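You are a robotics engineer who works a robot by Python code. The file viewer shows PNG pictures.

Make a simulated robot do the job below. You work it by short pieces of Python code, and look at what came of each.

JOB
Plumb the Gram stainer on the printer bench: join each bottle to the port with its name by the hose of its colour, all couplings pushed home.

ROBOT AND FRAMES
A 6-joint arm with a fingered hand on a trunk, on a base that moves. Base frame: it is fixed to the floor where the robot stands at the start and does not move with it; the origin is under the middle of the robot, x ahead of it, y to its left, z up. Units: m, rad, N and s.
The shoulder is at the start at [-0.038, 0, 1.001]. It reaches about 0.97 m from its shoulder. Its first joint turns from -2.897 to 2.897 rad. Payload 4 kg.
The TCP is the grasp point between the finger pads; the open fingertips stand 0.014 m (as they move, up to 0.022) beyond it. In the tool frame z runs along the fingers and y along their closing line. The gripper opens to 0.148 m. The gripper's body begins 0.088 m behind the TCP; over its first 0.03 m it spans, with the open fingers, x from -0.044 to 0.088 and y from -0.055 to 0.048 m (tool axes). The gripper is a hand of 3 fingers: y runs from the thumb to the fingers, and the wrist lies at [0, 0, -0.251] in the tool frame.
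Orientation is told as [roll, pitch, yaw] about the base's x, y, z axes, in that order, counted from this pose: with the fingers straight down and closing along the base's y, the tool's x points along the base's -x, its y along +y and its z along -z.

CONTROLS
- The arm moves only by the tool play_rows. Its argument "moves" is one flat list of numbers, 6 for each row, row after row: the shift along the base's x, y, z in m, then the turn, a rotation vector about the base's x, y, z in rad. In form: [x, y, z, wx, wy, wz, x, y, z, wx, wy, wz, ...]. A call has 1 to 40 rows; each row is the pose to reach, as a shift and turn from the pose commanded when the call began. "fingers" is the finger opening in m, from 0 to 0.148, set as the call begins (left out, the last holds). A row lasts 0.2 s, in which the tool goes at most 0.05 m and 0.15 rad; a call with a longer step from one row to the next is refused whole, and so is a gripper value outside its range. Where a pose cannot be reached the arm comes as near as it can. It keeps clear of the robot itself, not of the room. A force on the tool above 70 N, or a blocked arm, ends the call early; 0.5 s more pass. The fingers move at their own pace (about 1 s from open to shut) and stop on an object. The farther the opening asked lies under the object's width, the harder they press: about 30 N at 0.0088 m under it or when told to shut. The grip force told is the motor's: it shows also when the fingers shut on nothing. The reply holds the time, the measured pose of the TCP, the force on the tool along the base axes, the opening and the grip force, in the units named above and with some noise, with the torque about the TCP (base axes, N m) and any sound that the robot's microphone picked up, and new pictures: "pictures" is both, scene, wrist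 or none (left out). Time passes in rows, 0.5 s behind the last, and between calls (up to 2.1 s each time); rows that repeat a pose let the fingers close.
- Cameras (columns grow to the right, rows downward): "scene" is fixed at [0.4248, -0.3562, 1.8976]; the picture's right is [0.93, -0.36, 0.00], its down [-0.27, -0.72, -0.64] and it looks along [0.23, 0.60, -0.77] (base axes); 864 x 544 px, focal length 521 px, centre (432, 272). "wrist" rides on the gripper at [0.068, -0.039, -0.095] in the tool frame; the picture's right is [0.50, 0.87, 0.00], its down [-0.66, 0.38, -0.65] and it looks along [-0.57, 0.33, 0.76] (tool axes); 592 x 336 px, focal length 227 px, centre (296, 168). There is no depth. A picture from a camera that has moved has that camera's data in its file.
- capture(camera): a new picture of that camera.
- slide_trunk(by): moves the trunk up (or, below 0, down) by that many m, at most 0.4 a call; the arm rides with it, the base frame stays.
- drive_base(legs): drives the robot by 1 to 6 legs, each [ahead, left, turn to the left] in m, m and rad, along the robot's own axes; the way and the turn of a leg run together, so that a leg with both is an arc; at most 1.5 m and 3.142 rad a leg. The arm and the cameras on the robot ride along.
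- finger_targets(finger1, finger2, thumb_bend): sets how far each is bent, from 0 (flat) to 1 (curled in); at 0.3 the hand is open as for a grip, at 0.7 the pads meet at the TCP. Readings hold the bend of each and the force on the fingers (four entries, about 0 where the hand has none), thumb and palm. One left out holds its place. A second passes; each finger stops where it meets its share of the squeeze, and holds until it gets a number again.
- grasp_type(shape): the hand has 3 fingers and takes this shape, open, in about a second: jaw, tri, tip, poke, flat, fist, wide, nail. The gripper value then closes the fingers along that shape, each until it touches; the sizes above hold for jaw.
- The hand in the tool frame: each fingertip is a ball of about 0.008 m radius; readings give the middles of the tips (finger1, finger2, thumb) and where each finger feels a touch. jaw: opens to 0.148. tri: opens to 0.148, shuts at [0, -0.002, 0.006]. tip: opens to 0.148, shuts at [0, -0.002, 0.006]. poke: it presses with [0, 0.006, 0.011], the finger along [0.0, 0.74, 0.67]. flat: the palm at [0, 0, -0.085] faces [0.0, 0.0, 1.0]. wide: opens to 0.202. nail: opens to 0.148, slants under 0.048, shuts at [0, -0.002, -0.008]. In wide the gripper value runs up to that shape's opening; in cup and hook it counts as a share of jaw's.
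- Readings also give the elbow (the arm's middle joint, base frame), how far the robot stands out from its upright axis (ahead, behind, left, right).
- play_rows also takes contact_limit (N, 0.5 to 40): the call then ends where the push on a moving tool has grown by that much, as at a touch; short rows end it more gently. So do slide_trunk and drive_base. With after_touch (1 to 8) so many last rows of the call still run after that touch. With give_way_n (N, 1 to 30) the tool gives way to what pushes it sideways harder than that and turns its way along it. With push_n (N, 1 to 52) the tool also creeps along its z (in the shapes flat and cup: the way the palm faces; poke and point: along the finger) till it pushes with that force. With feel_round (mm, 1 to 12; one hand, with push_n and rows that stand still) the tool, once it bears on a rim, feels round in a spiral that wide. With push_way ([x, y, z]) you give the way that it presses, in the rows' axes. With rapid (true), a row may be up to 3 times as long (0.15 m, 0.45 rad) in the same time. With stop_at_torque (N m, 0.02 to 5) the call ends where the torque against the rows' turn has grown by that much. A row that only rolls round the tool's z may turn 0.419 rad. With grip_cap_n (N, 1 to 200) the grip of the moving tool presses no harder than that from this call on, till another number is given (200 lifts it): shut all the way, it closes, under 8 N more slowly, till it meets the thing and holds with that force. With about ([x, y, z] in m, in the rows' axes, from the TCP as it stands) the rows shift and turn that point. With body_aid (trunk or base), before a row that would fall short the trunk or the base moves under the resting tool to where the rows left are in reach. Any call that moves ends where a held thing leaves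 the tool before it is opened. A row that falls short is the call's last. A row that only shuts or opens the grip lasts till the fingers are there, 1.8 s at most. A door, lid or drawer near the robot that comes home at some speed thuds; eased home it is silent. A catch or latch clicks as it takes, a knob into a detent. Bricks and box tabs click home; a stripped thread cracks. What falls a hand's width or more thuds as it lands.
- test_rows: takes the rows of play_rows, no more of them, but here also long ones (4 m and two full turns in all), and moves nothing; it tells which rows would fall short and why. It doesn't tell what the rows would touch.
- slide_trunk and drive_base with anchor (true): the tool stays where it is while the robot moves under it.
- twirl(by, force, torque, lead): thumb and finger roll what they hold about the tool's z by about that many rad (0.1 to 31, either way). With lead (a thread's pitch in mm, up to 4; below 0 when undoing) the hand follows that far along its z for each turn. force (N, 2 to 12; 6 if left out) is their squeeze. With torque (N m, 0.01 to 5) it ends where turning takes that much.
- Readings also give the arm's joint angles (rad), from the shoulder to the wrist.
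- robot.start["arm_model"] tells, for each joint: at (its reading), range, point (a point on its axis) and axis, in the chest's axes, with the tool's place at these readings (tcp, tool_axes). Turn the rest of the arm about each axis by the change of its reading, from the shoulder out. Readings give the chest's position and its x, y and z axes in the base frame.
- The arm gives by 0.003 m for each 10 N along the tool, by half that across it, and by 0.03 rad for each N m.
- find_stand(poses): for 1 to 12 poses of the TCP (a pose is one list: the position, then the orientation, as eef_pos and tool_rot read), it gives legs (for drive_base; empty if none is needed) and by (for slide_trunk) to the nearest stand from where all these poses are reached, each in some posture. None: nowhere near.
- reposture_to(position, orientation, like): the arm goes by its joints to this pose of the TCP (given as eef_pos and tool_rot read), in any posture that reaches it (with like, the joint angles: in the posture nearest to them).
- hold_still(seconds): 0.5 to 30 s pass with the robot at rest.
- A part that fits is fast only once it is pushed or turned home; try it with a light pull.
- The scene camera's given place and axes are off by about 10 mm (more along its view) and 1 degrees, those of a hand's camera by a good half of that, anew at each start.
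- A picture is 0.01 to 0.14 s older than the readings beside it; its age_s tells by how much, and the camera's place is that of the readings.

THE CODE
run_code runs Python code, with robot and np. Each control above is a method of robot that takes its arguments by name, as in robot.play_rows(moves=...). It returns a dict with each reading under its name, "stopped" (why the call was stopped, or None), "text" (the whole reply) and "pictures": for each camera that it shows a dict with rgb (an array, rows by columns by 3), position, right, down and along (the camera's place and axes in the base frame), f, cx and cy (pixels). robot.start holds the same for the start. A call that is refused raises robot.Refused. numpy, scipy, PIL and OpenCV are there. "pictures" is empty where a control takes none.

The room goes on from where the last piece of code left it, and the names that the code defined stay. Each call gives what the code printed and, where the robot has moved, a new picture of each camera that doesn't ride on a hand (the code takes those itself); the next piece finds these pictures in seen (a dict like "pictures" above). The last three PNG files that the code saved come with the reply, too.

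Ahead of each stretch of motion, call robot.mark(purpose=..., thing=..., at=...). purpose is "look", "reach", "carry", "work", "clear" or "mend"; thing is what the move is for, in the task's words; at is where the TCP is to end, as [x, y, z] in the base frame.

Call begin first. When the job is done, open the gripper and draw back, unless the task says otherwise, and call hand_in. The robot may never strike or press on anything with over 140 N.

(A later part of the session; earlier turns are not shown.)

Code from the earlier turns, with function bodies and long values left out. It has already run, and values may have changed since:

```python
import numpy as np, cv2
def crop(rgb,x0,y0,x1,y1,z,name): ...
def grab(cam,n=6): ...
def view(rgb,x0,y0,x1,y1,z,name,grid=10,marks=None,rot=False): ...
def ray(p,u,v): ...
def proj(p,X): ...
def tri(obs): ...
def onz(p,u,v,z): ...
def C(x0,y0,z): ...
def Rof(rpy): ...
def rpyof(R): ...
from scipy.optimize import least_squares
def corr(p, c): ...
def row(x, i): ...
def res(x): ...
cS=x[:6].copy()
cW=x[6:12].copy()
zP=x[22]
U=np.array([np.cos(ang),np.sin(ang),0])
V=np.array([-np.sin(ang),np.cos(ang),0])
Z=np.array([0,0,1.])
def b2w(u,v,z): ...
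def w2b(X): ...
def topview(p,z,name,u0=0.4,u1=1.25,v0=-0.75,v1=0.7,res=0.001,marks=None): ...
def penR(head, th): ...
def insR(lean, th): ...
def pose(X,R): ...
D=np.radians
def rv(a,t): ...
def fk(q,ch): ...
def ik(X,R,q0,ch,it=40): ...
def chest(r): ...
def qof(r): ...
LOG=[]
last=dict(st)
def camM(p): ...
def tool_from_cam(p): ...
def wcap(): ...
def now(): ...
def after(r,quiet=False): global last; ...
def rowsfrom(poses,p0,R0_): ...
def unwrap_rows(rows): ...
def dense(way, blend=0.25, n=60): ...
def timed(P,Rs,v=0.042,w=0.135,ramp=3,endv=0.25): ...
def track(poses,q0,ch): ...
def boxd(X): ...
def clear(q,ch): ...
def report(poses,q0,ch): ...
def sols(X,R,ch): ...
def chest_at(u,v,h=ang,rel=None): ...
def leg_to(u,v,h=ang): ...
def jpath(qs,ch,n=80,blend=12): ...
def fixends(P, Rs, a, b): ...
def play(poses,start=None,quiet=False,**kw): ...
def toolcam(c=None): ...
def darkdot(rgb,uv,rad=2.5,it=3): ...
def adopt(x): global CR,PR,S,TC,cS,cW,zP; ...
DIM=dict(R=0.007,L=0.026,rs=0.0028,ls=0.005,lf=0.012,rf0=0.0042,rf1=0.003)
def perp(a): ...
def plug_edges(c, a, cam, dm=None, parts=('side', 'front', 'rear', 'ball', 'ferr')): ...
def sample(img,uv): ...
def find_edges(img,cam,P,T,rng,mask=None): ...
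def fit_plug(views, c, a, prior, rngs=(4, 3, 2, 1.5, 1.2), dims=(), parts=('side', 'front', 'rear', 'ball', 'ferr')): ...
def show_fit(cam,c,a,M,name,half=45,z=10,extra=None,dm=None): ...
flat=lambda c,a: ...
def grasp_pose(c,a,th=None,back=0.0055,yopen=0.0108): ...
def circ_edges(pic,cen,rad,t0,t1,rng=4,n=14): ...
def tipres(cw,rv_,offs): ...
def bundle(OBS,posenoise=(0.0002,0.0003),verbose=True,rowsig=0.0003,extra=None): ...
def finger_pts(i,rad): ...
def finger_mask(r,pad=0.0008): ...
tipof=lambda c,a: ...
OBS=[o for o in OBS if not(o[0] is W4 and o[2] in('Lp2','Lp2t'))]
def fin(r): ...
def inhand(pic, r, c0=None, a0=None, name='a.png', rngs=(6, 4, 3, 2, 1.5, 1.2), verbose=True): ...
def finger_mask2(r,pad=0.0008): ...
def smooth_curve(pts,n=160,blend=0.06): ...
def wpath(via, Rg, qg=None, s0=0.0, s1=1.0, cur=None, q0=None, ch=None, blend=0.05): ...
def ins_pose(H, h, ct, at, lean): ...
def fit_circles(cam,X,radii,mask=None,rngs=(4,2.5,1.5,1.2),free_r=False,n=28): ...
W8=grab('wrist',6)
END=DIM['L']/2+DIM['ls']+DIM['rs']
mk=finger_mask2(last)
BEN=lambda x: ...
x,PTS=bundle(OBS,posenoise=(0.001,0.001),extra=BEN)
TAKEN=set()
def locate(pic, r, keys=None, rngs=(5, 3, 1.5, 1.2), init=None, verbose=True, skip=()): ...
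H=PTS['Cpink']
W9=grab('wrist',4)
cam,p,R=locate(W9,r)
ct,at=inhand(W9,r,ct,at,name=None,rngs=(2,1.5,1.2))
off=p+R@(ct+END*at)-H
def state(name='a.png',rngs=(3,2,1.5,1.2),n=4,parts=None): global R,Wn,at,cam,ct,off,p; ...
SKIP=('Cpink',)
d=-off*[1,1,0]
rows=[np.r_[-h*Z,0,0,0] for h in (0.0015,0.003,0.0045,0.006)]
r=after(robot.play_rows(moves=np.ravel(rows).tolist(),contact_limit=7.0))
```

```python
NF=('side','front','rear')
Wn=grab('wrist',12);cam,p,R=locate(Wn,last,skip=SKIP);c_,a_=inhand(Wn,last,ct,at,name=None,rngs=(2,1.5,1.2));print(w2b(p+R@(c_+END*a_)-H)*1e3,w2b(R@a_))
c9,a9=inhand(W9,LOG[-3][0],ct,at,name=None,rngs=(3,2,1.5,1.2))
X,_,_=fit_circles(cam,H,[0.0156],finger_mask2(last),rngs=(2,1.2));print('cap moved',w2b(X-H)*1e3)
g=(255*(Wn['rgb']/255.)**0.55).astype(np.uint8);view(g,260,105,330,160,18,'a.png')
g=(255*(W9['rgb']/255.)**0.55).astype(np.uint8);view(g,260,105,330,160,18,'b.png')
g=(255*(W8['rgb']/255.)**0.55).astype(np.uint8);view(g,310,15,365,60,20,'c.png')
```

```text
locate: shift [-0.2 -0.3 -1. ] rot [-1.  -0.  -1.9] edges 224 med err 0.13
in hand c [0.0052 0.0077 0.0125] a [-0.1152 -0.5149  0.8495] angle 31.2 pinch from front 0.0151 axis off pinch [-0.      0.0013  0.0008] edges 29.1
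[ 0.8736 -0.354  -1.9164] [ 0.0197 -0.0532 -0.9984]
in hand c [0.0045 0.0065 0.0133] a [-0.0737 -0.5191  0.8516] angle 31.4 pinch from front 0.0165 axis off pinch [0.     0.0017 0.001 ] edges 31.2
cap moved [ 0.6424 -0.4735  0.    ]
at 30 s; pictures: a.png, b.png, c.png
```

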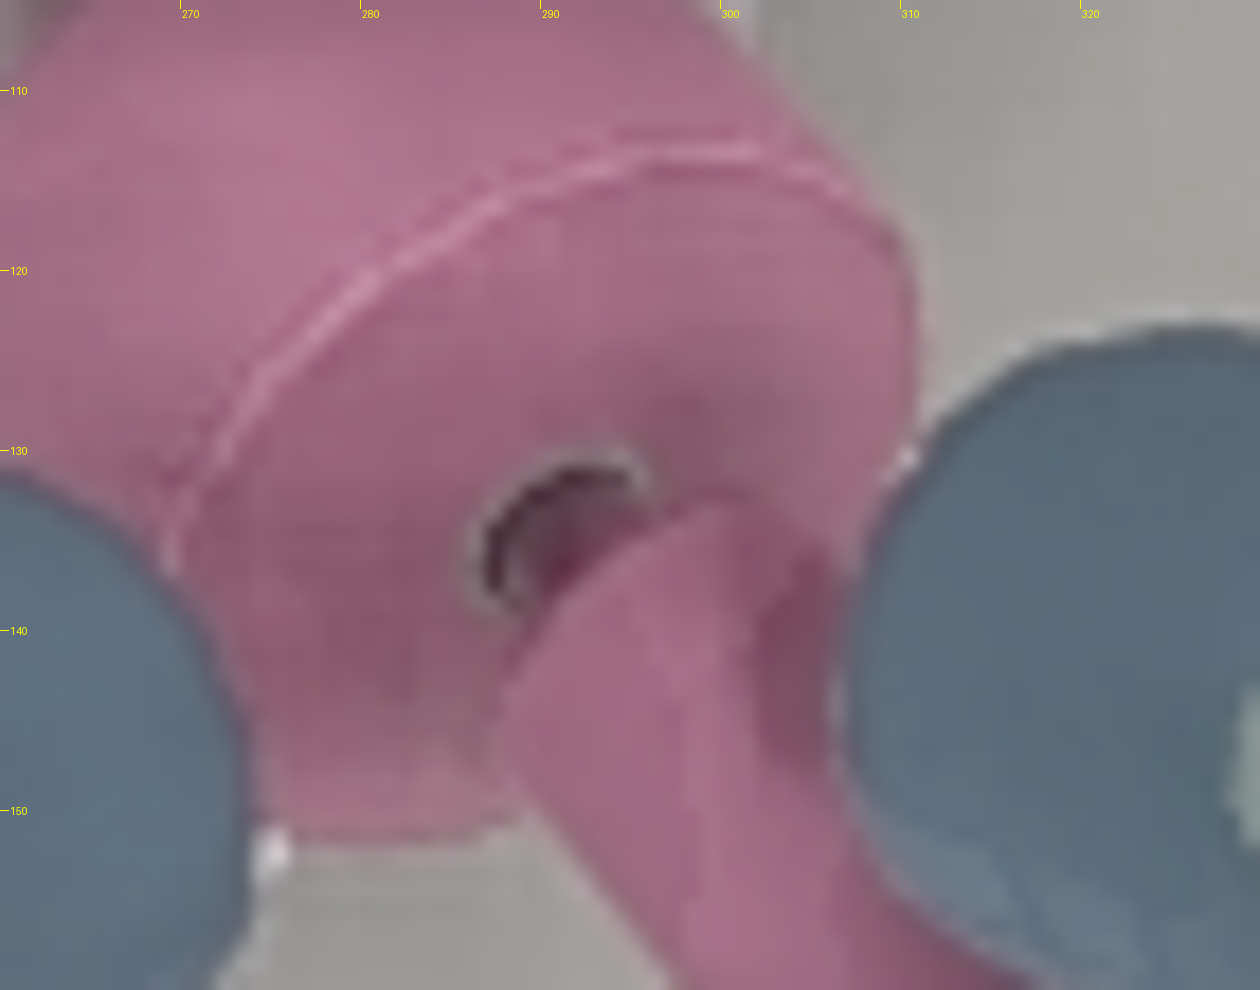

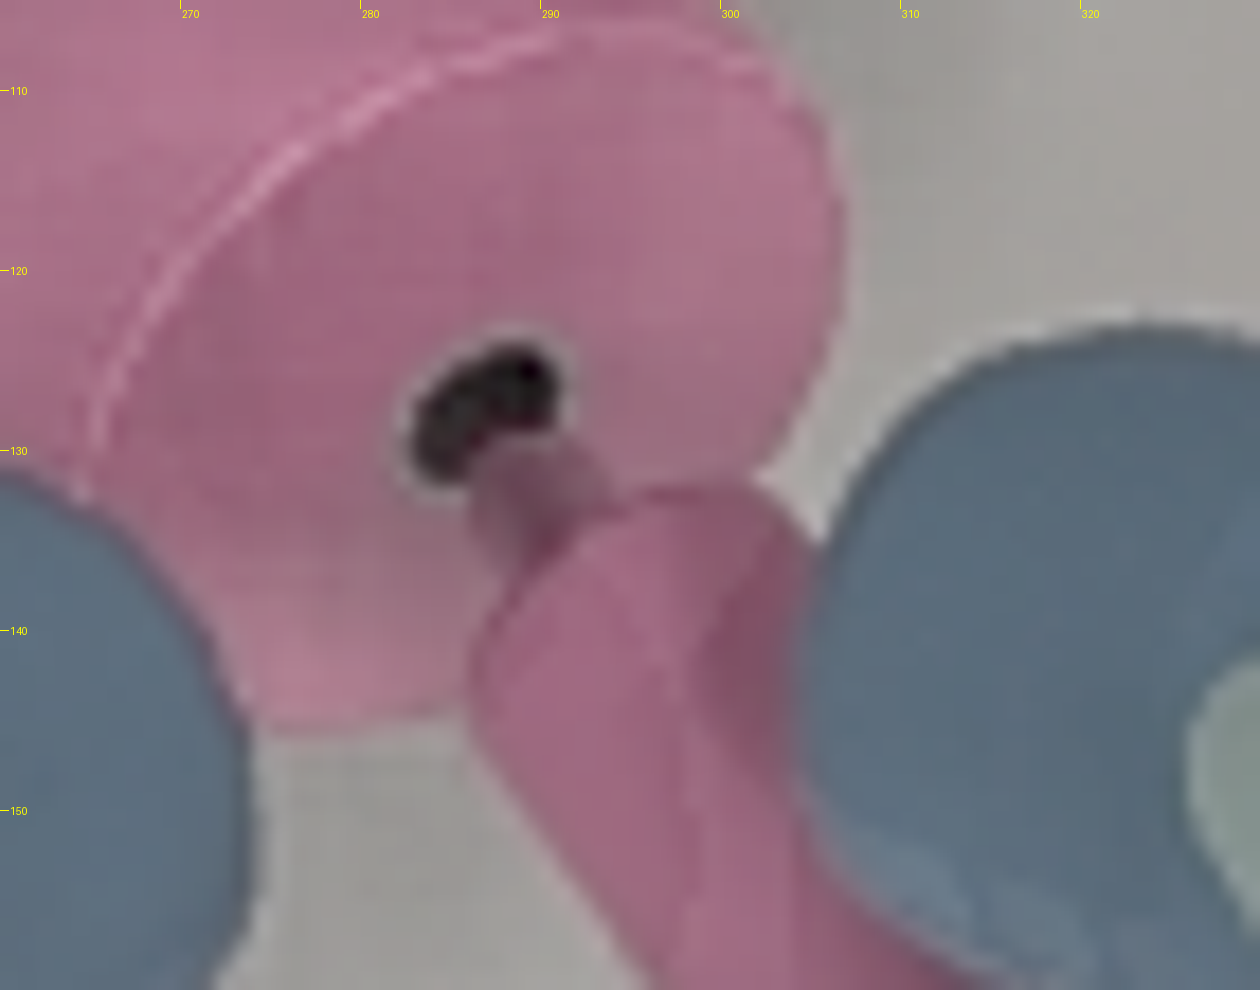

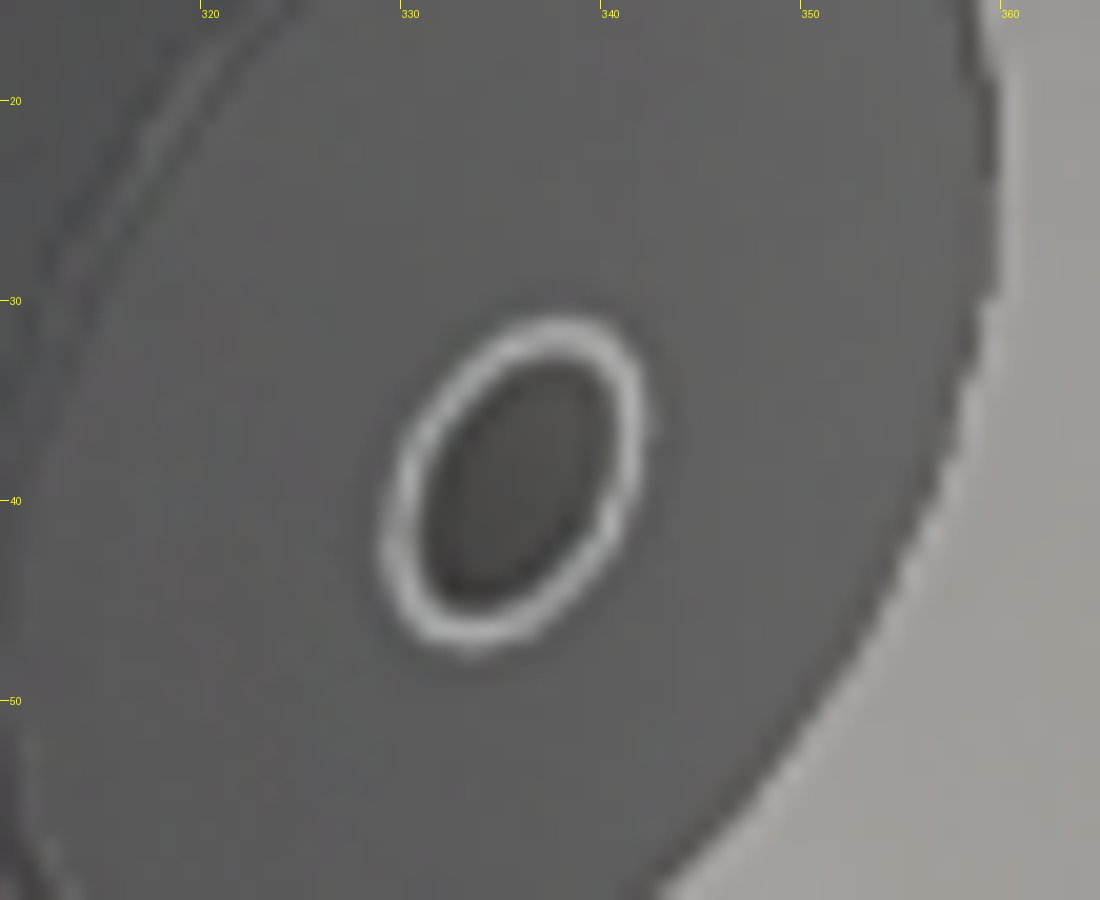

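```python
r=after(robot.finger_targets(finger1=0.78,finger2=0.78));fin(r);print(r['torque'],r.get('mean force'));state()
```

```text
t 31.1 stop: None | uvz [0.67   0.1338 1.0265] F [0.5 2.5 2.8] w 0.0138 gf 6.0 ff [7.0, 4.2, 0.0, 0.0, 0.0, 0.0] q [-0.73  0.44  1.67 -0.8   0.59  1.34]
   > touch: [[0.0089, 0.0046, 0.008], [-0.0055, 0.0054, 0.0072], -]
 bend [0.66, 0.68, 0.64] tips [[0.0131, 0.0052, 0.0069], [-0.011, 0.004, 0.0079], [0.0004, -0.0205, 0.0066]] h [0.1243 0.1213 0.11  ] touch [[0.0089, 0.0046, 0.008], [-0.0055, 0.0054, 0.0072], None]
[0.05, -0.04, 0.02] [-0.35, 1.16, 4.56]
locate: shift [-0.4  0.1 -0.1] rot [-0.4 -0.4 -2.1] edges 225 med err 0.13
Traceback (most recent call last):
  File "code27", line 4, in state
    Wn=grab('wrist',n);cam,p,R=locate(Wn,last,skip=SKIP);ct,at=inhand(Wn,last,ct,at,name=None,rngs=rngs);off=p+R@(ct+END*at)-H
                                                               ~~~~~~^^^^^^^^^^^^^^^^^^^^^^^^^^^^^^^^^^^
  File "code21", line 10, in inhand
    c,a,dm,M=fit_plug([(cam,finger_mask2(r))],c0,a0,prior,rngs=rngs,parts=NF)
             ~~~~~~~~^^^^^^^^^^^^^^^^^^^^^^^^^^^^^^^^^^^^^^^^^^^^^^^^^^^^^^^^
  File "code14", line 65, in fit_plug
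    sol=least_squares(res,np.zeros(5+len(dims)),x_scale=[1,1,1,.03,.03]+[1]*len(dims),max_nfev=12);c,a,dm=unpack(sol.x)
  File "code14", line 63, in res
    P,_,_=plug_edges(cc,aa,cam,d2,parts);e=((proj(cam,P)-E)*n).sum(1)/(0.25*rng);r.append(w*np.sign(e)*np.sqrt(np.log1p(e**2))*(0.25*rng/0.5))
                                             ~~~~~~~~~~~^~
ValueError: operands could not be broadcast together with shapes (56,2) (52,2)
at 31 s; pictures: scene
```

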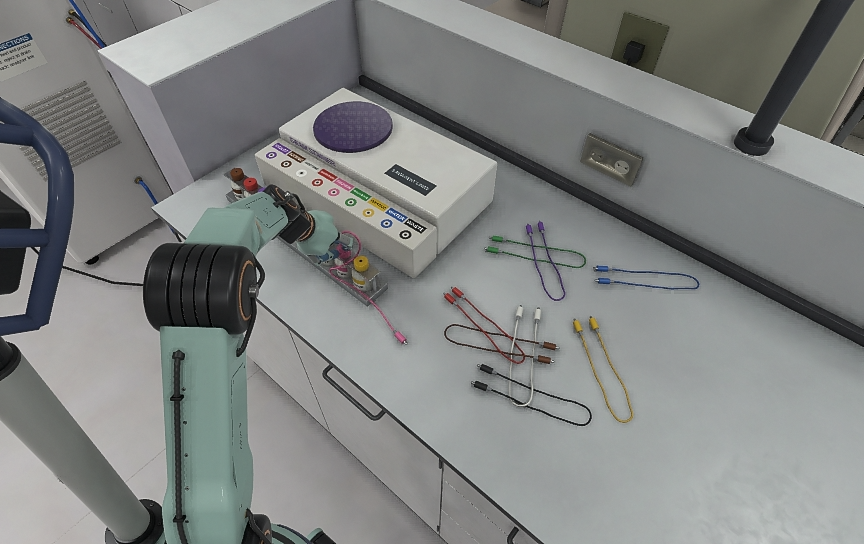

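```python
def plug_edges(c,a,cam,dm=None,parts=('side','front','rear','ball','ferr')):
    dm=DIM if dm is None else dm
    R_,L=dm['R'],dm['L'];o=cam['position'];w=o-c;h=w@a;e1=w-h*a;d=np.linalg.norm(e1);e1/=d;e2=np.cross(a,e1)
    t0=np.arccos(min(0.99,R_/d));P=[];T=[];Lb=[]
    def ring(s,r,ts,l):
        P.append(c+s*a+r*(np.cos(ts)[:,None]*e1+np.sin(ts)[:,None]*e2));T.append(-np.sin(ts)[:,None]*e1+np.cos(ts)[:,None]*e2);Lb.extend([l]*len(ts))
    if 'side' in parts:
        ss=np.linspace(-L/2+0.001,L/2-0.001,16)[:,None]
        for sg in (1,-1): P.append(c+ss*a+R_*(np.cos(t0)*e1+sg*np.sin(t0)*e2));T.append(np.tile(a,(16,1)));Lb.extend(['side']*16)
    near=np.linspace(-t0+0.15,t0-0.15,12);far=np.linspace(t0+0.1,2*np.pi-t0-0.1,12);fe=np.linspace(t0+0.1,t0+0.9,6)
    if 'front' in parts: ring(L/2,R_,near if h<L/2 else far,'front')
    if 'rear' in parts: ring(-L/2,R_,near if h>-L/2 else np.r_[fe,-fe],'rear')
    if 'rim' in parts: ring(-L/2,R_,near,'rim')
    if 'ball' in parts:
        b=c+(L/2+dm['ls'])*a;n=(o-b)/np.linalg.norm(o-b);g1=a-(a@n)*n;g1/=np.linalg.norm(g1);g2=np.cross(n,g1);ts=np.linspace(-1.5,1.5,11)[:,None]
        P.append(b+dm['rs']*(np.cos(ts)*g1+np.sin(ts)*g2));T.append(-np.sin(ts)*g1+np.cos(ts)*g2);Lb.extend(['ball']*11)
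    if 'ferr' in parts:
        s=np.linspace(0.3,0.95,7)[:,None]
        for sg in (1,-1): P.append(c-(L/2+s*dm['lf'])*a+sg*(dm['rf0']+s*(dm['rf1']-dm['rf0']))*e2);T.append(np.tile(a,(7,1)));Lb.extend(['ferr']*7)
    return np.vstack(P),np.vstack(T),np.array(Lb)
# ferrule size from the earlier view in free air
tc=toolcam();tc['rgb']=W9['rgb'];DIM.update(rf0=0.0037,rf1=0.0024)
cc,aa,dm,M=fit_plug([(tc,finger_mask2(LOG[-4][0]))],c9,a9,lambda c,a:[(c[0]-0.0046)/0.0005],rngs=(2,1.5,1.2),dims=('rf0','rf1'),parts=('side','front','rear','ball','ferr'));print(cc,aa,dm)
DIM.update(rf0=dm['rf0'],rf1=dm['rf1']);NF=('side','front','rear','ferr')
view(Wn['rgb'],230,100,360,210,9,'b.png')
T=np.array(last['fingertips']);mid=(T[0]+T[1])/2;tipb=R.T@(H-p);at=tipb-mid;at/=np.linalg.norm(at);ct=mid+0.002*at
state(rngs=(5,3,2,1.5,1.2))
```

```text
[0.0043 0.0065 0.0136] [-0.053  -0.5465  0.8358] {'R': 0.0068, 'L': 0.025, 'rs': 0.0025, 'ls': 0.007, 'lf': 0.011, 'rf0': np.float64(0.0036302332792319276), 'rf1': np.float64(0.0026163608747538356)}
locate: shift [-0.4  0.1 -0.1] rot [-0.4 -0.4 -2.1] edges 225 med err 0.13
in hand c [0.0012 0.0053 0.0107] a [ 0.0265 -0.4424  0.8964] angle 26.3 pinch from front 0.0152 axis off pinch [0.     0.0019 0.0009] edges 48.4
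end-H [ 0.52 -0.4  -2.8 ] axis [ 0.107  0.087 -0.99 ] tool-H [-12.1  -3.8  25.1]
at 31 s; pictures: b.png, a.png
```

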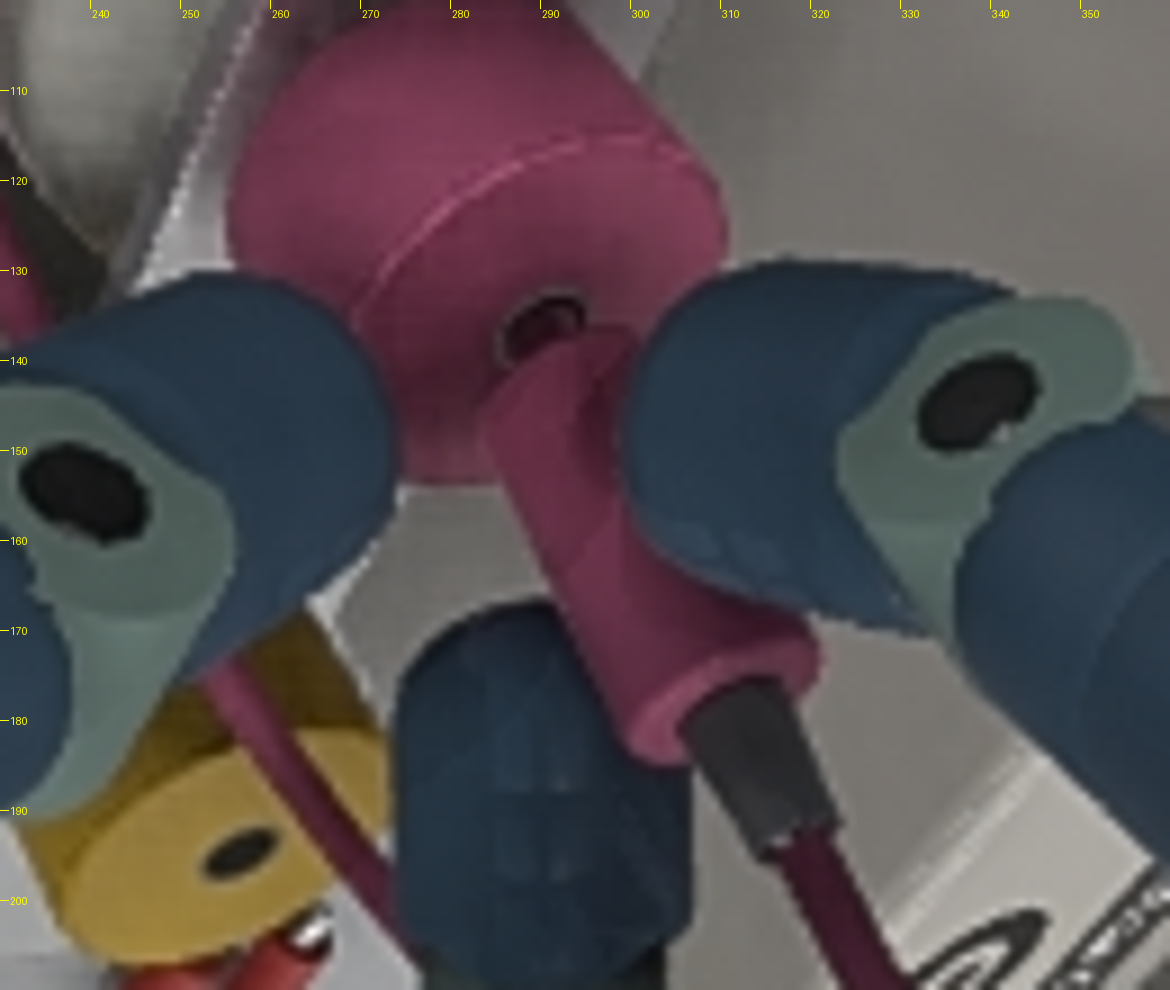

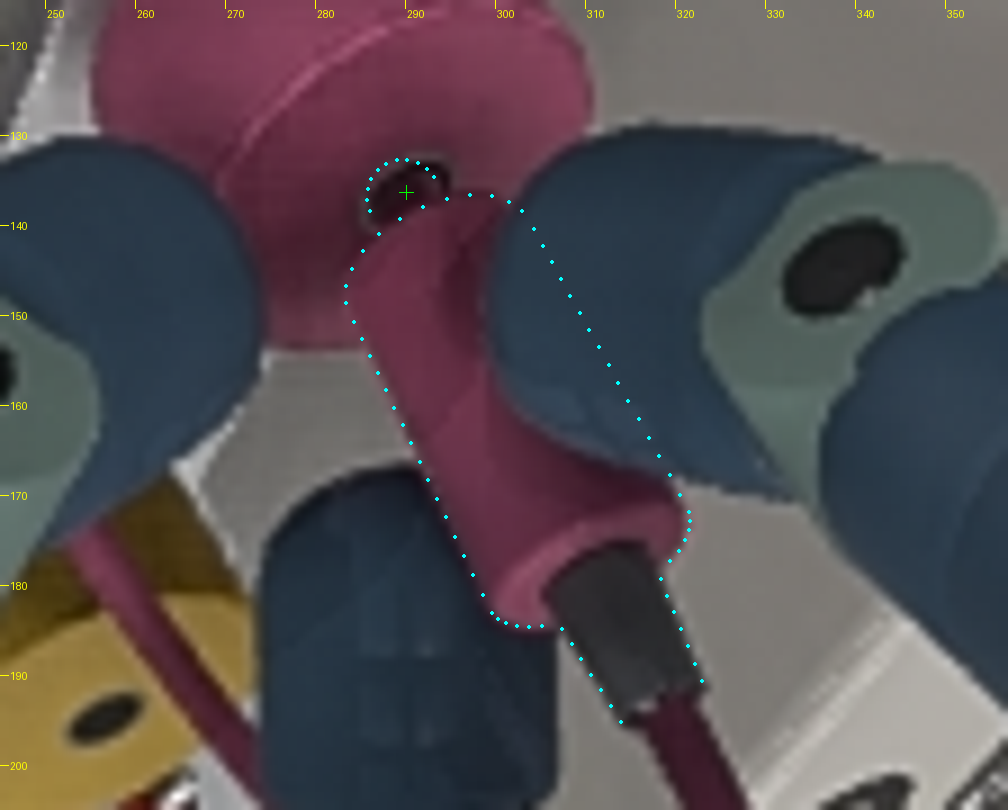

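```python
aw=R@at;d=aw*[1,1,0]*0.024+0.0005*V
rows=[np.r_[d-0.001*Z,0,0,0]]+[np.r_[d-h*Z,0,0,0] for h in (0.003,0.005)]
r=after(robot.play_rows(moves=np.ravel(rows).tolist()));fin(r);print(r['torque']);state(rngs=(5,3,2,1.5,1.2))
```

```text
t 32.3 stop: None | uvz [0.6711 0.1357 1.0219] F [-1.3 -0.2  5.8] w 0.0134 gf 5.7 ff [5.8, 5.3, 0.0, 0.0, 0.0, 0.1] q [-0.73  0.46  1.66 -0.81  0.59  1.35]
   > touch: [[0.0079, 0.0052, 0.0079], [-0.0063, 0.0053, 0.0068], -]
 bend [0.67, 0.68, 0.64] tips [[0.0128, 0.0044, 0.007], [-0.0112, 0.0039, 0.0052], [0.0004, -0.0205, 0.0066]] h [0.1191 0.1189 0.1053] touch [[0.0079, 0.0052, 0.0079], [-0.0063, 0.0053, 0.0068], None]
[-0.01, -0.06, 0.0]
locate: shift [0.5 0.4 0.2] rot [-0.2 -0.2 -1.2] edges 216 med err 0.10
in hand c [0.001  0.0055 0.0087] a [-0.0103 -0.5326  0.8463] angle 32.2 pinch from front 0.0139 axis off pinch [0.0002 0.0021 0.0013] edges 43.7
end-H [-0.58  0.78 -5.46] axis [ 0.005  0.05  -0.999] tool-H [-10.   -1.5  20.8]
at 32 s; pictures: scene, a.png
```

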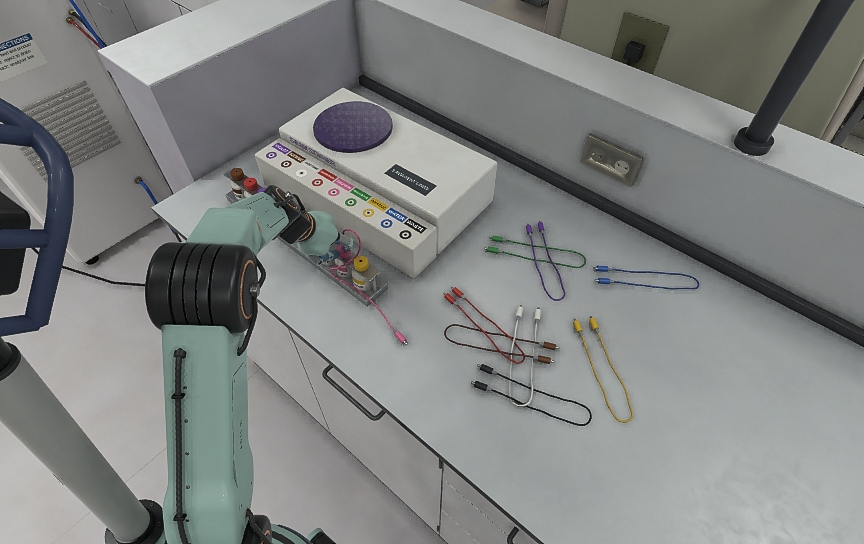

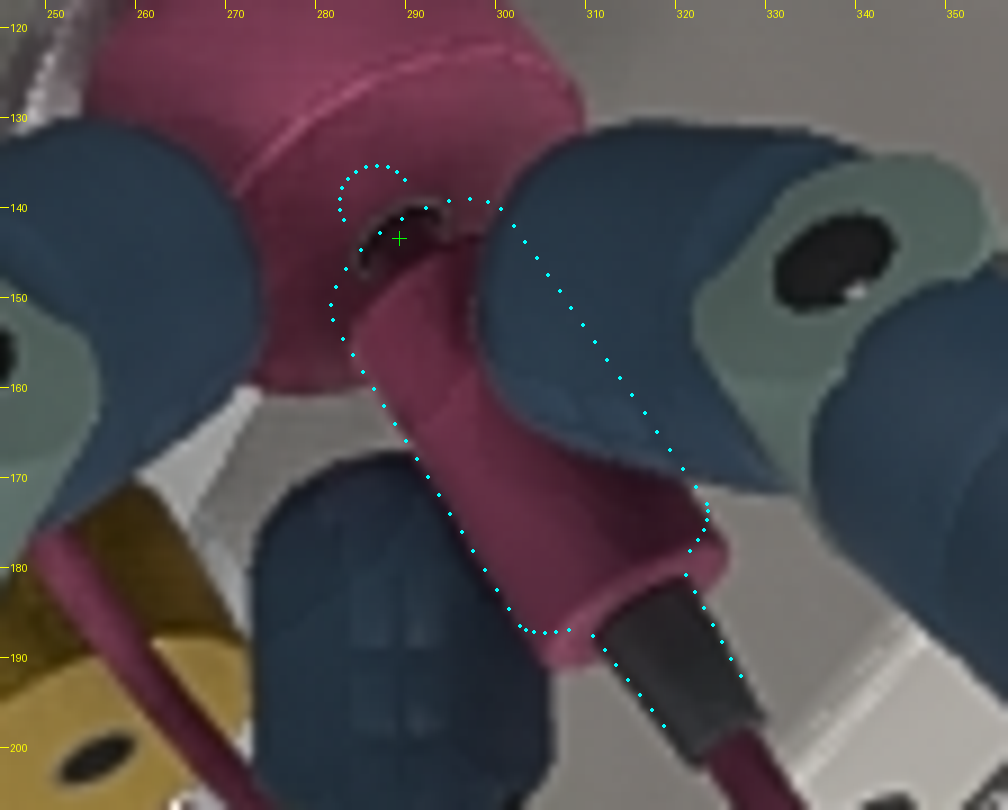

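```python
ct=ct-0.004*at;state(rngs=(3,2,1.5,1.2))
Sn=grab('scene',6);Sc=corr(Sn,cS);c5=C(280,180,6)
a_=onz(Sc,*c5(756,974),zP);b_=onz(Sc,*c5(692,903),zP);cF=onz(Sc,*c5(727,941),zP);aF=(a_-b_)/np.linalg.norm(a_-b_)
cF,aF,_,M=fit_plug([(Sc,None)],cF,aF,flat,rngs=(1.5,1.2,1),parts=('side','front','rear'))
print(w2b(cF),np.degrees(np.arctan2(w2b(aF)[1],w2b(aF)[0])));show_fit(Sc,cF,aF,None,'b.png',half=20,z=16)
ch=chest(last)
for th in (32,40,48):
    for dy in (0,10,20):
        h=np.arctan2(w2b(aF)[1],w2b(aF)[0])+D(dy);Rg=penR(h,D(th));X=cF-0.02*aF+0.012*Z
        for q in sols(X,Rg,ch):
            if q[4]>0: print(th,dy,q.round(2),clear(q,ch))
```

```text
locate: shift [0.5 0.4 0.2] rot [-0.2 -0.2 -1.2] edges 216 med err 0.10
in hand c [0.0005 0.0074 0.0068] a [-0.0575 -0.4758  0.8777] angle 28.5 pinch from front 0.0116 axis off pinch [-0.0004  0.0029  0.0015] edges 50.9
end-H [ 1.47 -0.97 -2.9 ] axis [ 0.069  0.002 -0.998] tool-H [-10.   -1.5  20.8]
[ 0.6323 -0.0774  0.9068] -100.11055793444052
32 0 [-0.59  1.04  1.07 -0.72  1.75 -0.57] (np.float64(-0.04334489584479578), 3)
32 10 [-0.63  0.97  1.24 -0.81  1.62 -0.59] (np.float64(-0.03604608295074831), 3)
32 20 [-0.66  0.9   1.4  -0.91  1.49 -0.59] (np.float64(-0.019069270130330673), 2)
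40 0 [-0.57  0.95  1.17 -0.65  1.61 -0.57] (np.float64(-0.03406148505808135), 3)
40 10 [-0.61  0.89  1.32 -0.75  1.49 -0.61] (np.float64(-0.031877064065939445), 3)
40 20 [-0.64  0.82  1.46 -0.85  1.37 -0.63] (np.float64(-0.018400848292737346), 3)
48 0 [-0.55  0.86  1.27 -0.59  1.47 -0.58] (np.float64(-0.023090067318366814), 3)
48 10 [-0.58  0.81  1.39 -0.68  1.37 -0.64] (np.float64(-0.022416657235064124), 3)
48 20 [-0.6   0.75  1.51 -0.77  1.26 -0.68] (np.float64(-0.013730638506696313), 3)
at 32 s; pictures: a.png, b.png
```

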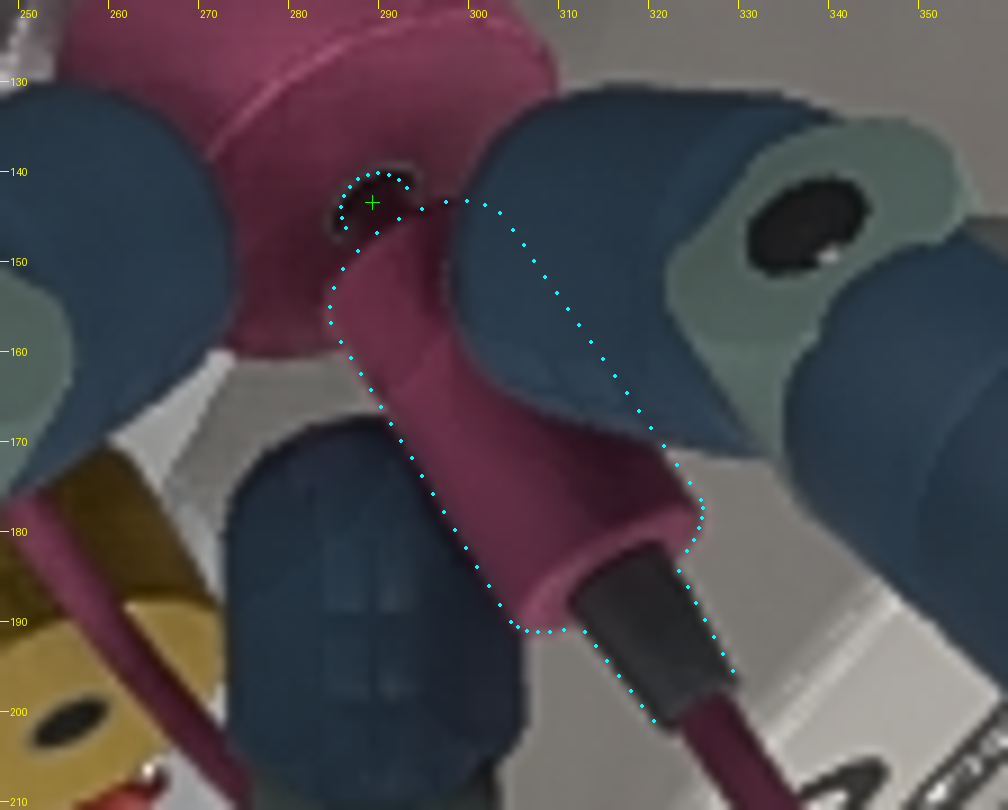

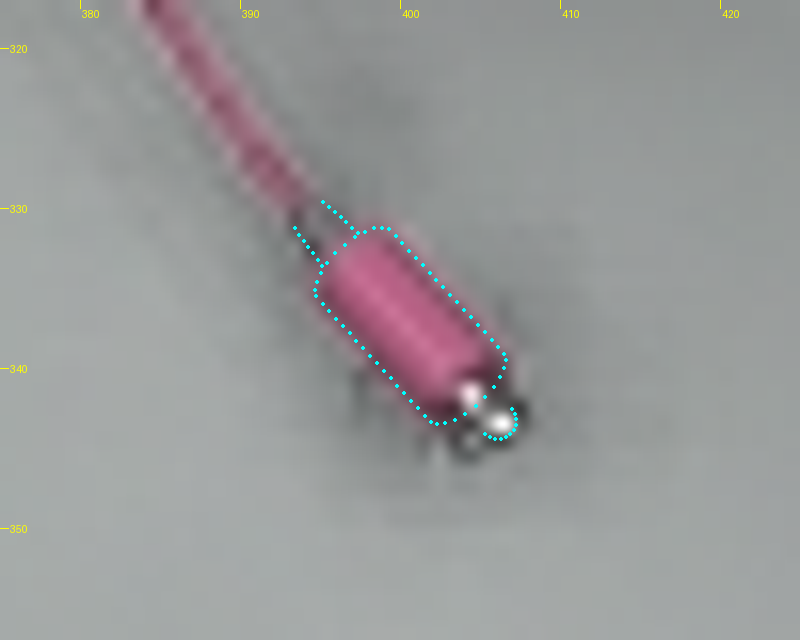

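```python
def lay_pose(cw,head,ct,at):
    f=np.cos(head)*U+np.sin(head)*V;e=-np.array([0,0,1.])+at[2]*at;e/=np.linalg.norm(e)
    R=np.stack([f,Z,np.cross(f,Z)],1)@np.stack([at,e,np.cross(at,e)],1).T
    return cw-R@ct,R
Xl,Rl=lay_pose(b2w(0.588,0.21,zP),D(62),ct,at)
print(Rl[:,2],w2b(Rl[:,0]))
robot.mark(purpose='mend',thing='pink hose, first coupling: lay it down to grip anew',at=Xl.tolist())
cur=now();ch=chest(last)
print(sols(Xl,Rl,ch))
P1,R1=dense([cur,(cur[0]+0.05*Z,cur[1])])
q1,_=ik(cur[0]+0.05*Z,cur[1],qof(last),ch)
P,Rs=wpath([b2w(0.56,0.13,1.11),b2w(0.43,0.16,1.11),b2w(0.42,0.25,1.08),b2w(0.55,0.22,1.0),Xl+0.03*Z,Xl+0.008*Z],Rl,s0=0.3,s1=0.95,cur=(cur[0]+0.05*Z,cur[1]),q0=q1,blend=0.03)
poses=timed(np.vstack([P1,P]),np.vstack([R1,Rs]),v=0.036,ramp=4);ok,Q=report(poses,qof(last),ch);print(robot.test_rows(moves=rowsfrom(poses,*cur).ravel().tolist())['text']);print(Q[::3])
```

```text
[ 0.005   0.8777 -0.4792] [ 0.8496 -0.5169 -0.1053]
[array([-0.5731,  0.6561,  2.0872, -0.577 , -0.7918, -2.9219]), array([-0.5729,  0.656 ,  2.087 ,  2.5643,  0.7915,  0.22  ])]
rows 31 err 0.0000 margin [1.87 1.42 0.43 0.3  1.23 1.68] min|j6| 0.60 maxstep 0.18 clear 0.001 (part 4,row 30) qend [-0.57  0.64  2.09  2.56  0.78  0.23]
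every row is in reach
fingertips at the last pose, as now bent (base frame): [[0.437, 0.46, 0.914], [0.413, 0.461, 0.918], [0.427, 0.471, 0.938]]
[[-0.728   0.4465  1.6518 -0.7894  0.5987  1.3245]
 [-0.7756  0.312   1.7042 -0.7037  0.6742  1.2224]
 [-0.92    0.1093  1.9356 -0.7037  0.6742  1.2224]
 [-0.9858  0.0418  1.9824 -0.3394  0.6858  1.1117]
 [-0.9127  0.1192  1.9068  0.1382  0.701   0.9666]
 [-0.8171  0.2205  1.87    0.596   0.7156  0.8274]
 [-0.705   0.2935  1.9152  1.0263  0.7293  0.6967]
 [-0.6095  0.354   2.003   1.452   0.7429  0.5674]
 [-0.5643  0.4202  2.0922  1.9151  0.7577  0.4266]
 [-0.5779  0.5285  2.1338  2.4346  0.7742  0.2688]
 [-0.5744  0.6355  2.0918  2.5574  0.7781  0.2315]]
at 32 s; pictures: scene
```

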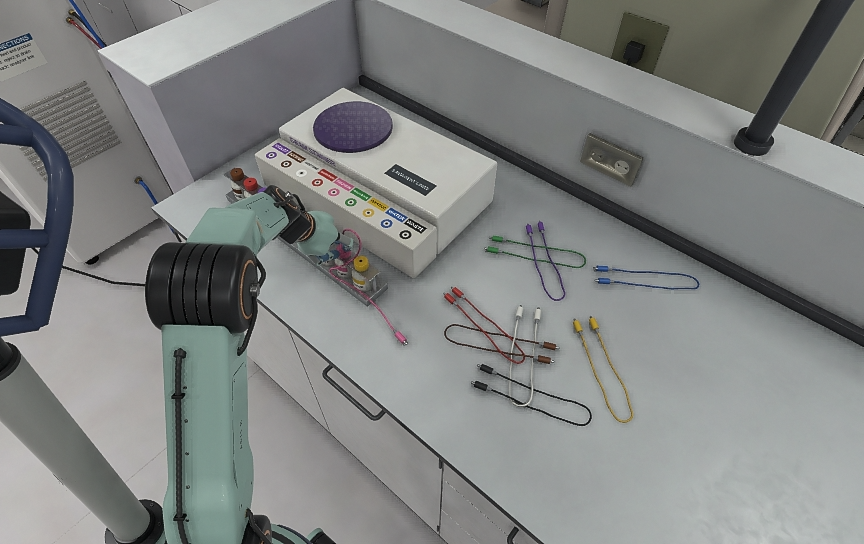

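```python
Rl=penR(D(68),D(29));Xl=b2w(0.574,0.205,zP)-Rl@ct
P,Rs=wpath([b2w(0.56,0.13,1.11),b2w(0.43,0.16,1.11),b2w(0.42,0.25,1.08),b2w(0.54,0.215,1.0),Xl+0.03*Z,Xl+0.007*Z],Rl,s0=0.3,s1=0.95,cur=(cur[0]+0.05*Z,cur[1]),q0=q1,blend=0.03)
poses=timed(np.vstack([P1,P]),np.vstack([R1,Rs]),v=0.036,ramp=4);ok,Q=report(poses,qof(last),ch)
if ok:
    r=play(poses);fin(r);Wn=grab('wrist',4);ct,at=inhand(Wn,r,ct,at,rngs=(4,3,2,1.5,1.2));view(Wn['rgb'],0,0,592,336,2,'b.png',grid=20)
```

```text
rows 30 err 0.0000 margin [1.87 1.43 0.43 0.48 1.21 1.68] min|j6| 0.60 maxstep 0.17 clear 0.008 (part 4,row 29) qend [-0.54  0.63  2.1   2.38  0.79  0.17]
t 33.8 stop: stopped in row 5: the held thing left the tool; the commanded pose is now the measured one | uvz [0.6699 0.1355 1.0638] F [0.6 0.1 0. ] w 0.0068 gf 0.1 ff [0.0, 0.0, 0.1, 0.0, 0.1, 0.1] q [-0.74  0.4   1.62 -0.72  0.66  1.24]
   > stopped in row 5: the held thing left the tool; the commanded pose is now the measured one
 bend [0.72, 0.71, 0.64] tips [[0.0056, 0.0002, 0.0033], [-0.0079, -0.0004, 0.0031], [0.0004, -0.0205, 0.0066]] h [0.1615 0.1605 0.1473] touch None
in hand c [-0.0016  0.007   0.01  ] a [ 0.0217 -0.6939  0.7197] angle 44.0 pinch from front 0.0125 axis off pinch [-0.0004  0.0071  0.0068] edges 13.1
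at 34 s; pictures: scene, a.png, b.png
```

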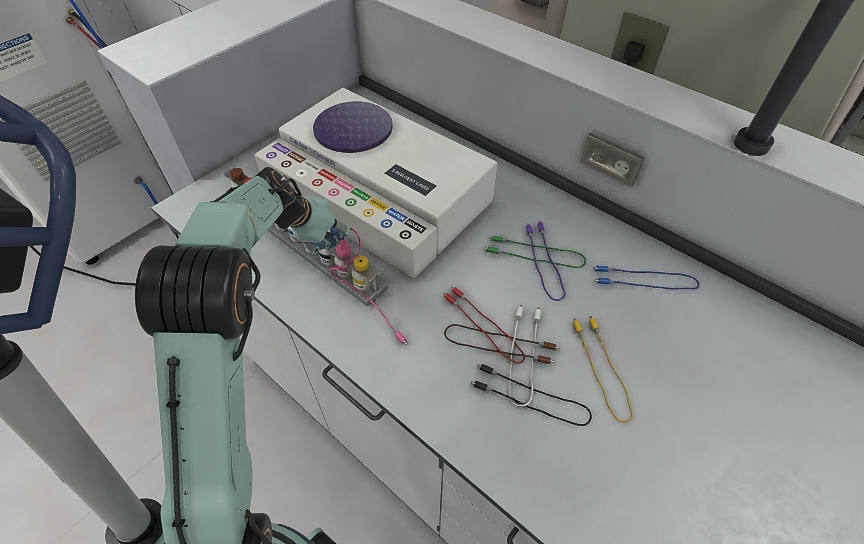

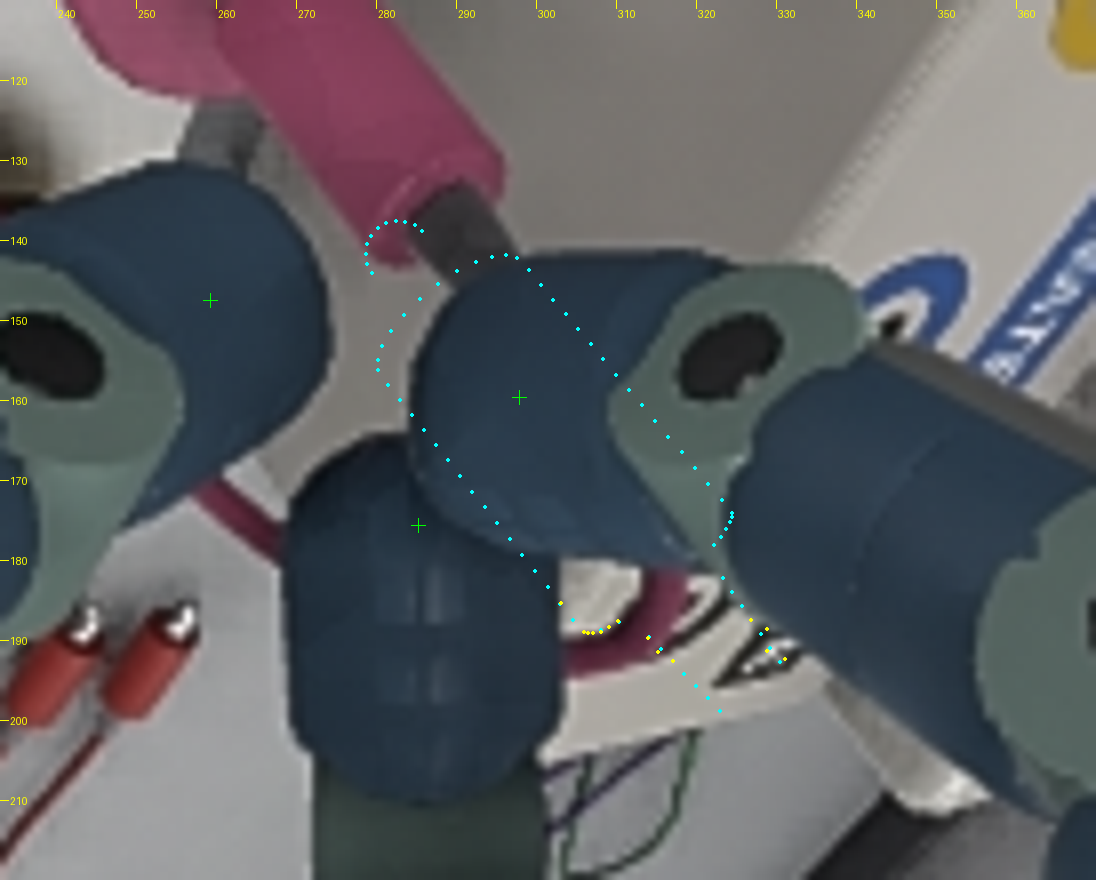

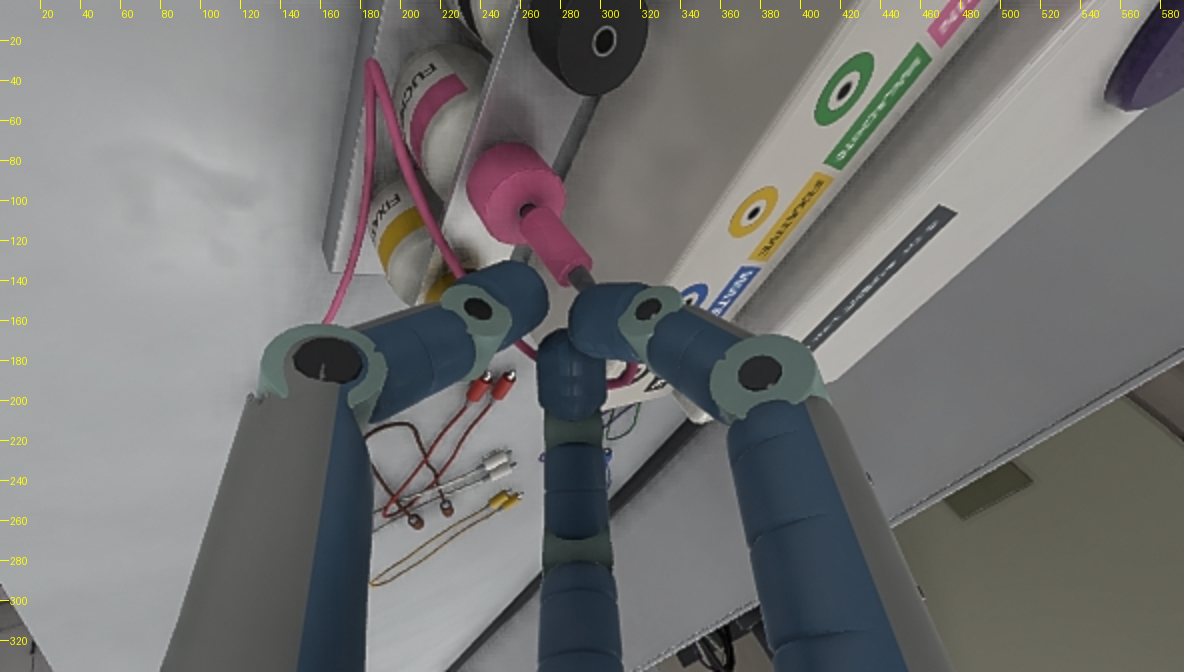

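```python
def standing(pic,r,H,depth0=0.003,name='a.png',skip=(),a0=None,rngs=(3,2,1.5,1.2)):
    cam,p,R=locate(pic,r,skip=skip);a0=-Z if a0 is None else a0;mk=finger_mask2(r);best=None
    def prior(c,a):
        m=c+a*(H[2]-0.002-c[2])/a[2]
        return np.r_[(m-H)[:2]/0.0004,a[:2]/0.08]
    for d0 in np.atleast_1d(depth0):
        c,a,dm,M=fit_plug([(cam,mk)],H+(d0-END)*a0,a0,prior,rngs=rngs,parts=('side','rear','rim','ferr'))
        P,T,Lb=plug_edges(c,a,cam,parts=('side','rear','rim','ferr'));e=((proj(cam,P)-M[0][0])*M[0][1]).sum(1);sc=(M[0][2]*np.exp(-(e/0.5)**2)).sum()
        if best is None or sc>best[0]: best=(sc,c,a,M)
    sc,c,a,M=best
    print('standing: end-H',(w2b(c+END*a-H)*1e3).round(2),'axis',w2b(a).round(3),'score %.1f'%sc)
    if name: show_fit(cam,c,a,M[0],name,half=45,z=9,extra=[H])
    return cam,p,R,c,a
Wn=grab('wrist',8);cam,p,R,c,a=standing(Wn,last,H,[0.002,0.004,0.007],skip=SKIP)
print('rear centre in tool',R.T@(c-0.0125*a-p),R.T@a)
```

```text
locate: shift [ 0.4  0.2 -1.1] rot [ 0.6  0.4 -0.5] edges 159 med err 0.14
standing: end-H [ 0.1  -0.03 -2.22] axis [-0.062  0.018 -0.998] score 48.2
rear centre in tool [-0.0004 -0.0042  0.032 ] [-0.0416 -0.5851  0.8099]
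at 34 s; pictures: a.png
```

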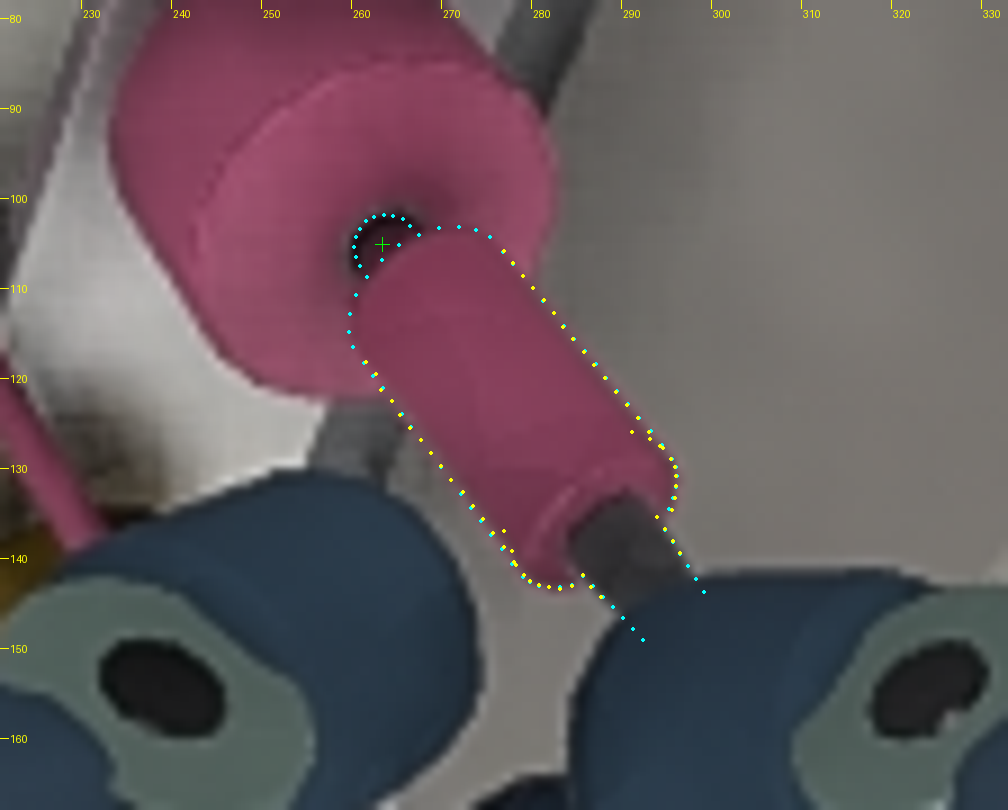

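```python
DOME=np.array([0,0.0045,0.003])
rear=c-0.0125*a;Xt=rear-0.009*a-R@DOME
robot.mark(purpose='mend',thing='pink coupling in the FUCHSIN bottle: take it at the ferrule',at=Xt.tolist())
print(w2b(Xt-p))
poses=[(p,R),(p+(Xt-p)*[0.4,0.4,0.1],R),(p+(Xt-p)*[0.9,0.9,0.5],R),(Xt,R)]
r=play(poses,start=(p,R),fingers=0.02);fin(r)
Wn=grab('wrist',4);cam,p,R,c,a=standing(Wn,last,H,[0.002],skip=SKIP);print('rear centre in tool',R.T@(c-0.0125*a-p))
r=after(robot.finger_targets(finger1=0.72,finger2=0.72));fin(r)
Wn=grab('wrist',4);cam,p,R,c,a=standing(Wn,last,H,[0.002],skip=SKIP,name='b.png');print('rear centre in tool',R.T@(c-0.0125*a-p))
```

```text
[ 0.0087  0.0011 -0.0201]
t 35.2 stop: None | uvz [0.6765 0.1357 1.0439] F [-0.3 -0.3  0.2] w 0.0189 gf 0.2 ff [0.0, 0.0, 0.0, 0.1, 0.1, 0.1] q [-0.73  0.44  1.62 -0.74  0.63  1.27]
 bend [0.65, 0.65, 0.65] tips [[0.0152, 0.009, 0.0062], [-0.015, 0.0078, 0.0063], [0.0, -0.018, 0.0063]] h [0.1444 0.1418 0.129 ] touch None
locate: shift [ 0.4  1.1 -0.9] rot [ 0.7  1.7 -2.2] edges 188 med err 0.15
standing: end-H [-0.01 -0.17 -1.56] axis [-0.032 -0.01  -0.999] score 39.1
rear centre in tool [0.0006 0.0003 0.0107]
t 36.4 stop: None | uvz [0.6764 0.1364 1.0453] F [ 0.2 -0.8  2.4] w 0.0069 gf 10.7 ff [11.2, 11.0, 0.1, 0.0, 0.1, 0.0] q [-0.73  0.44  1.62 -0.74  0.63  1.27]
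   > touch: [[0.0026, 0.0019, 0.0077], [-0.0031, 0.0033, 0.0071], -]
 bend [0.7, 0.7, 0.65] tips [[0.0086, 0.0024, 0.0058], [-0.0077, 0.0017, 0.0059], [0.0, -0.018, 0.0063]] h [0.1422 0.1407 0.1303] touch [[0.0026, 0.0019, 0.0077], [-0.0031, 0.0033, 0.0071], None]
locate: shift [ 0.2  0.3 -0.5] rot [-0.5  0.3 -0.4] edges 181 med err 0.15
standing: end-H [-0.06 -0.13 -2.08] axis [-0.06   0.041 -0.997] score 20.1
rear centre in tool [-0.0013  0.      0.0132]
at 37 s; pictures: scene, a.png, b.png
```

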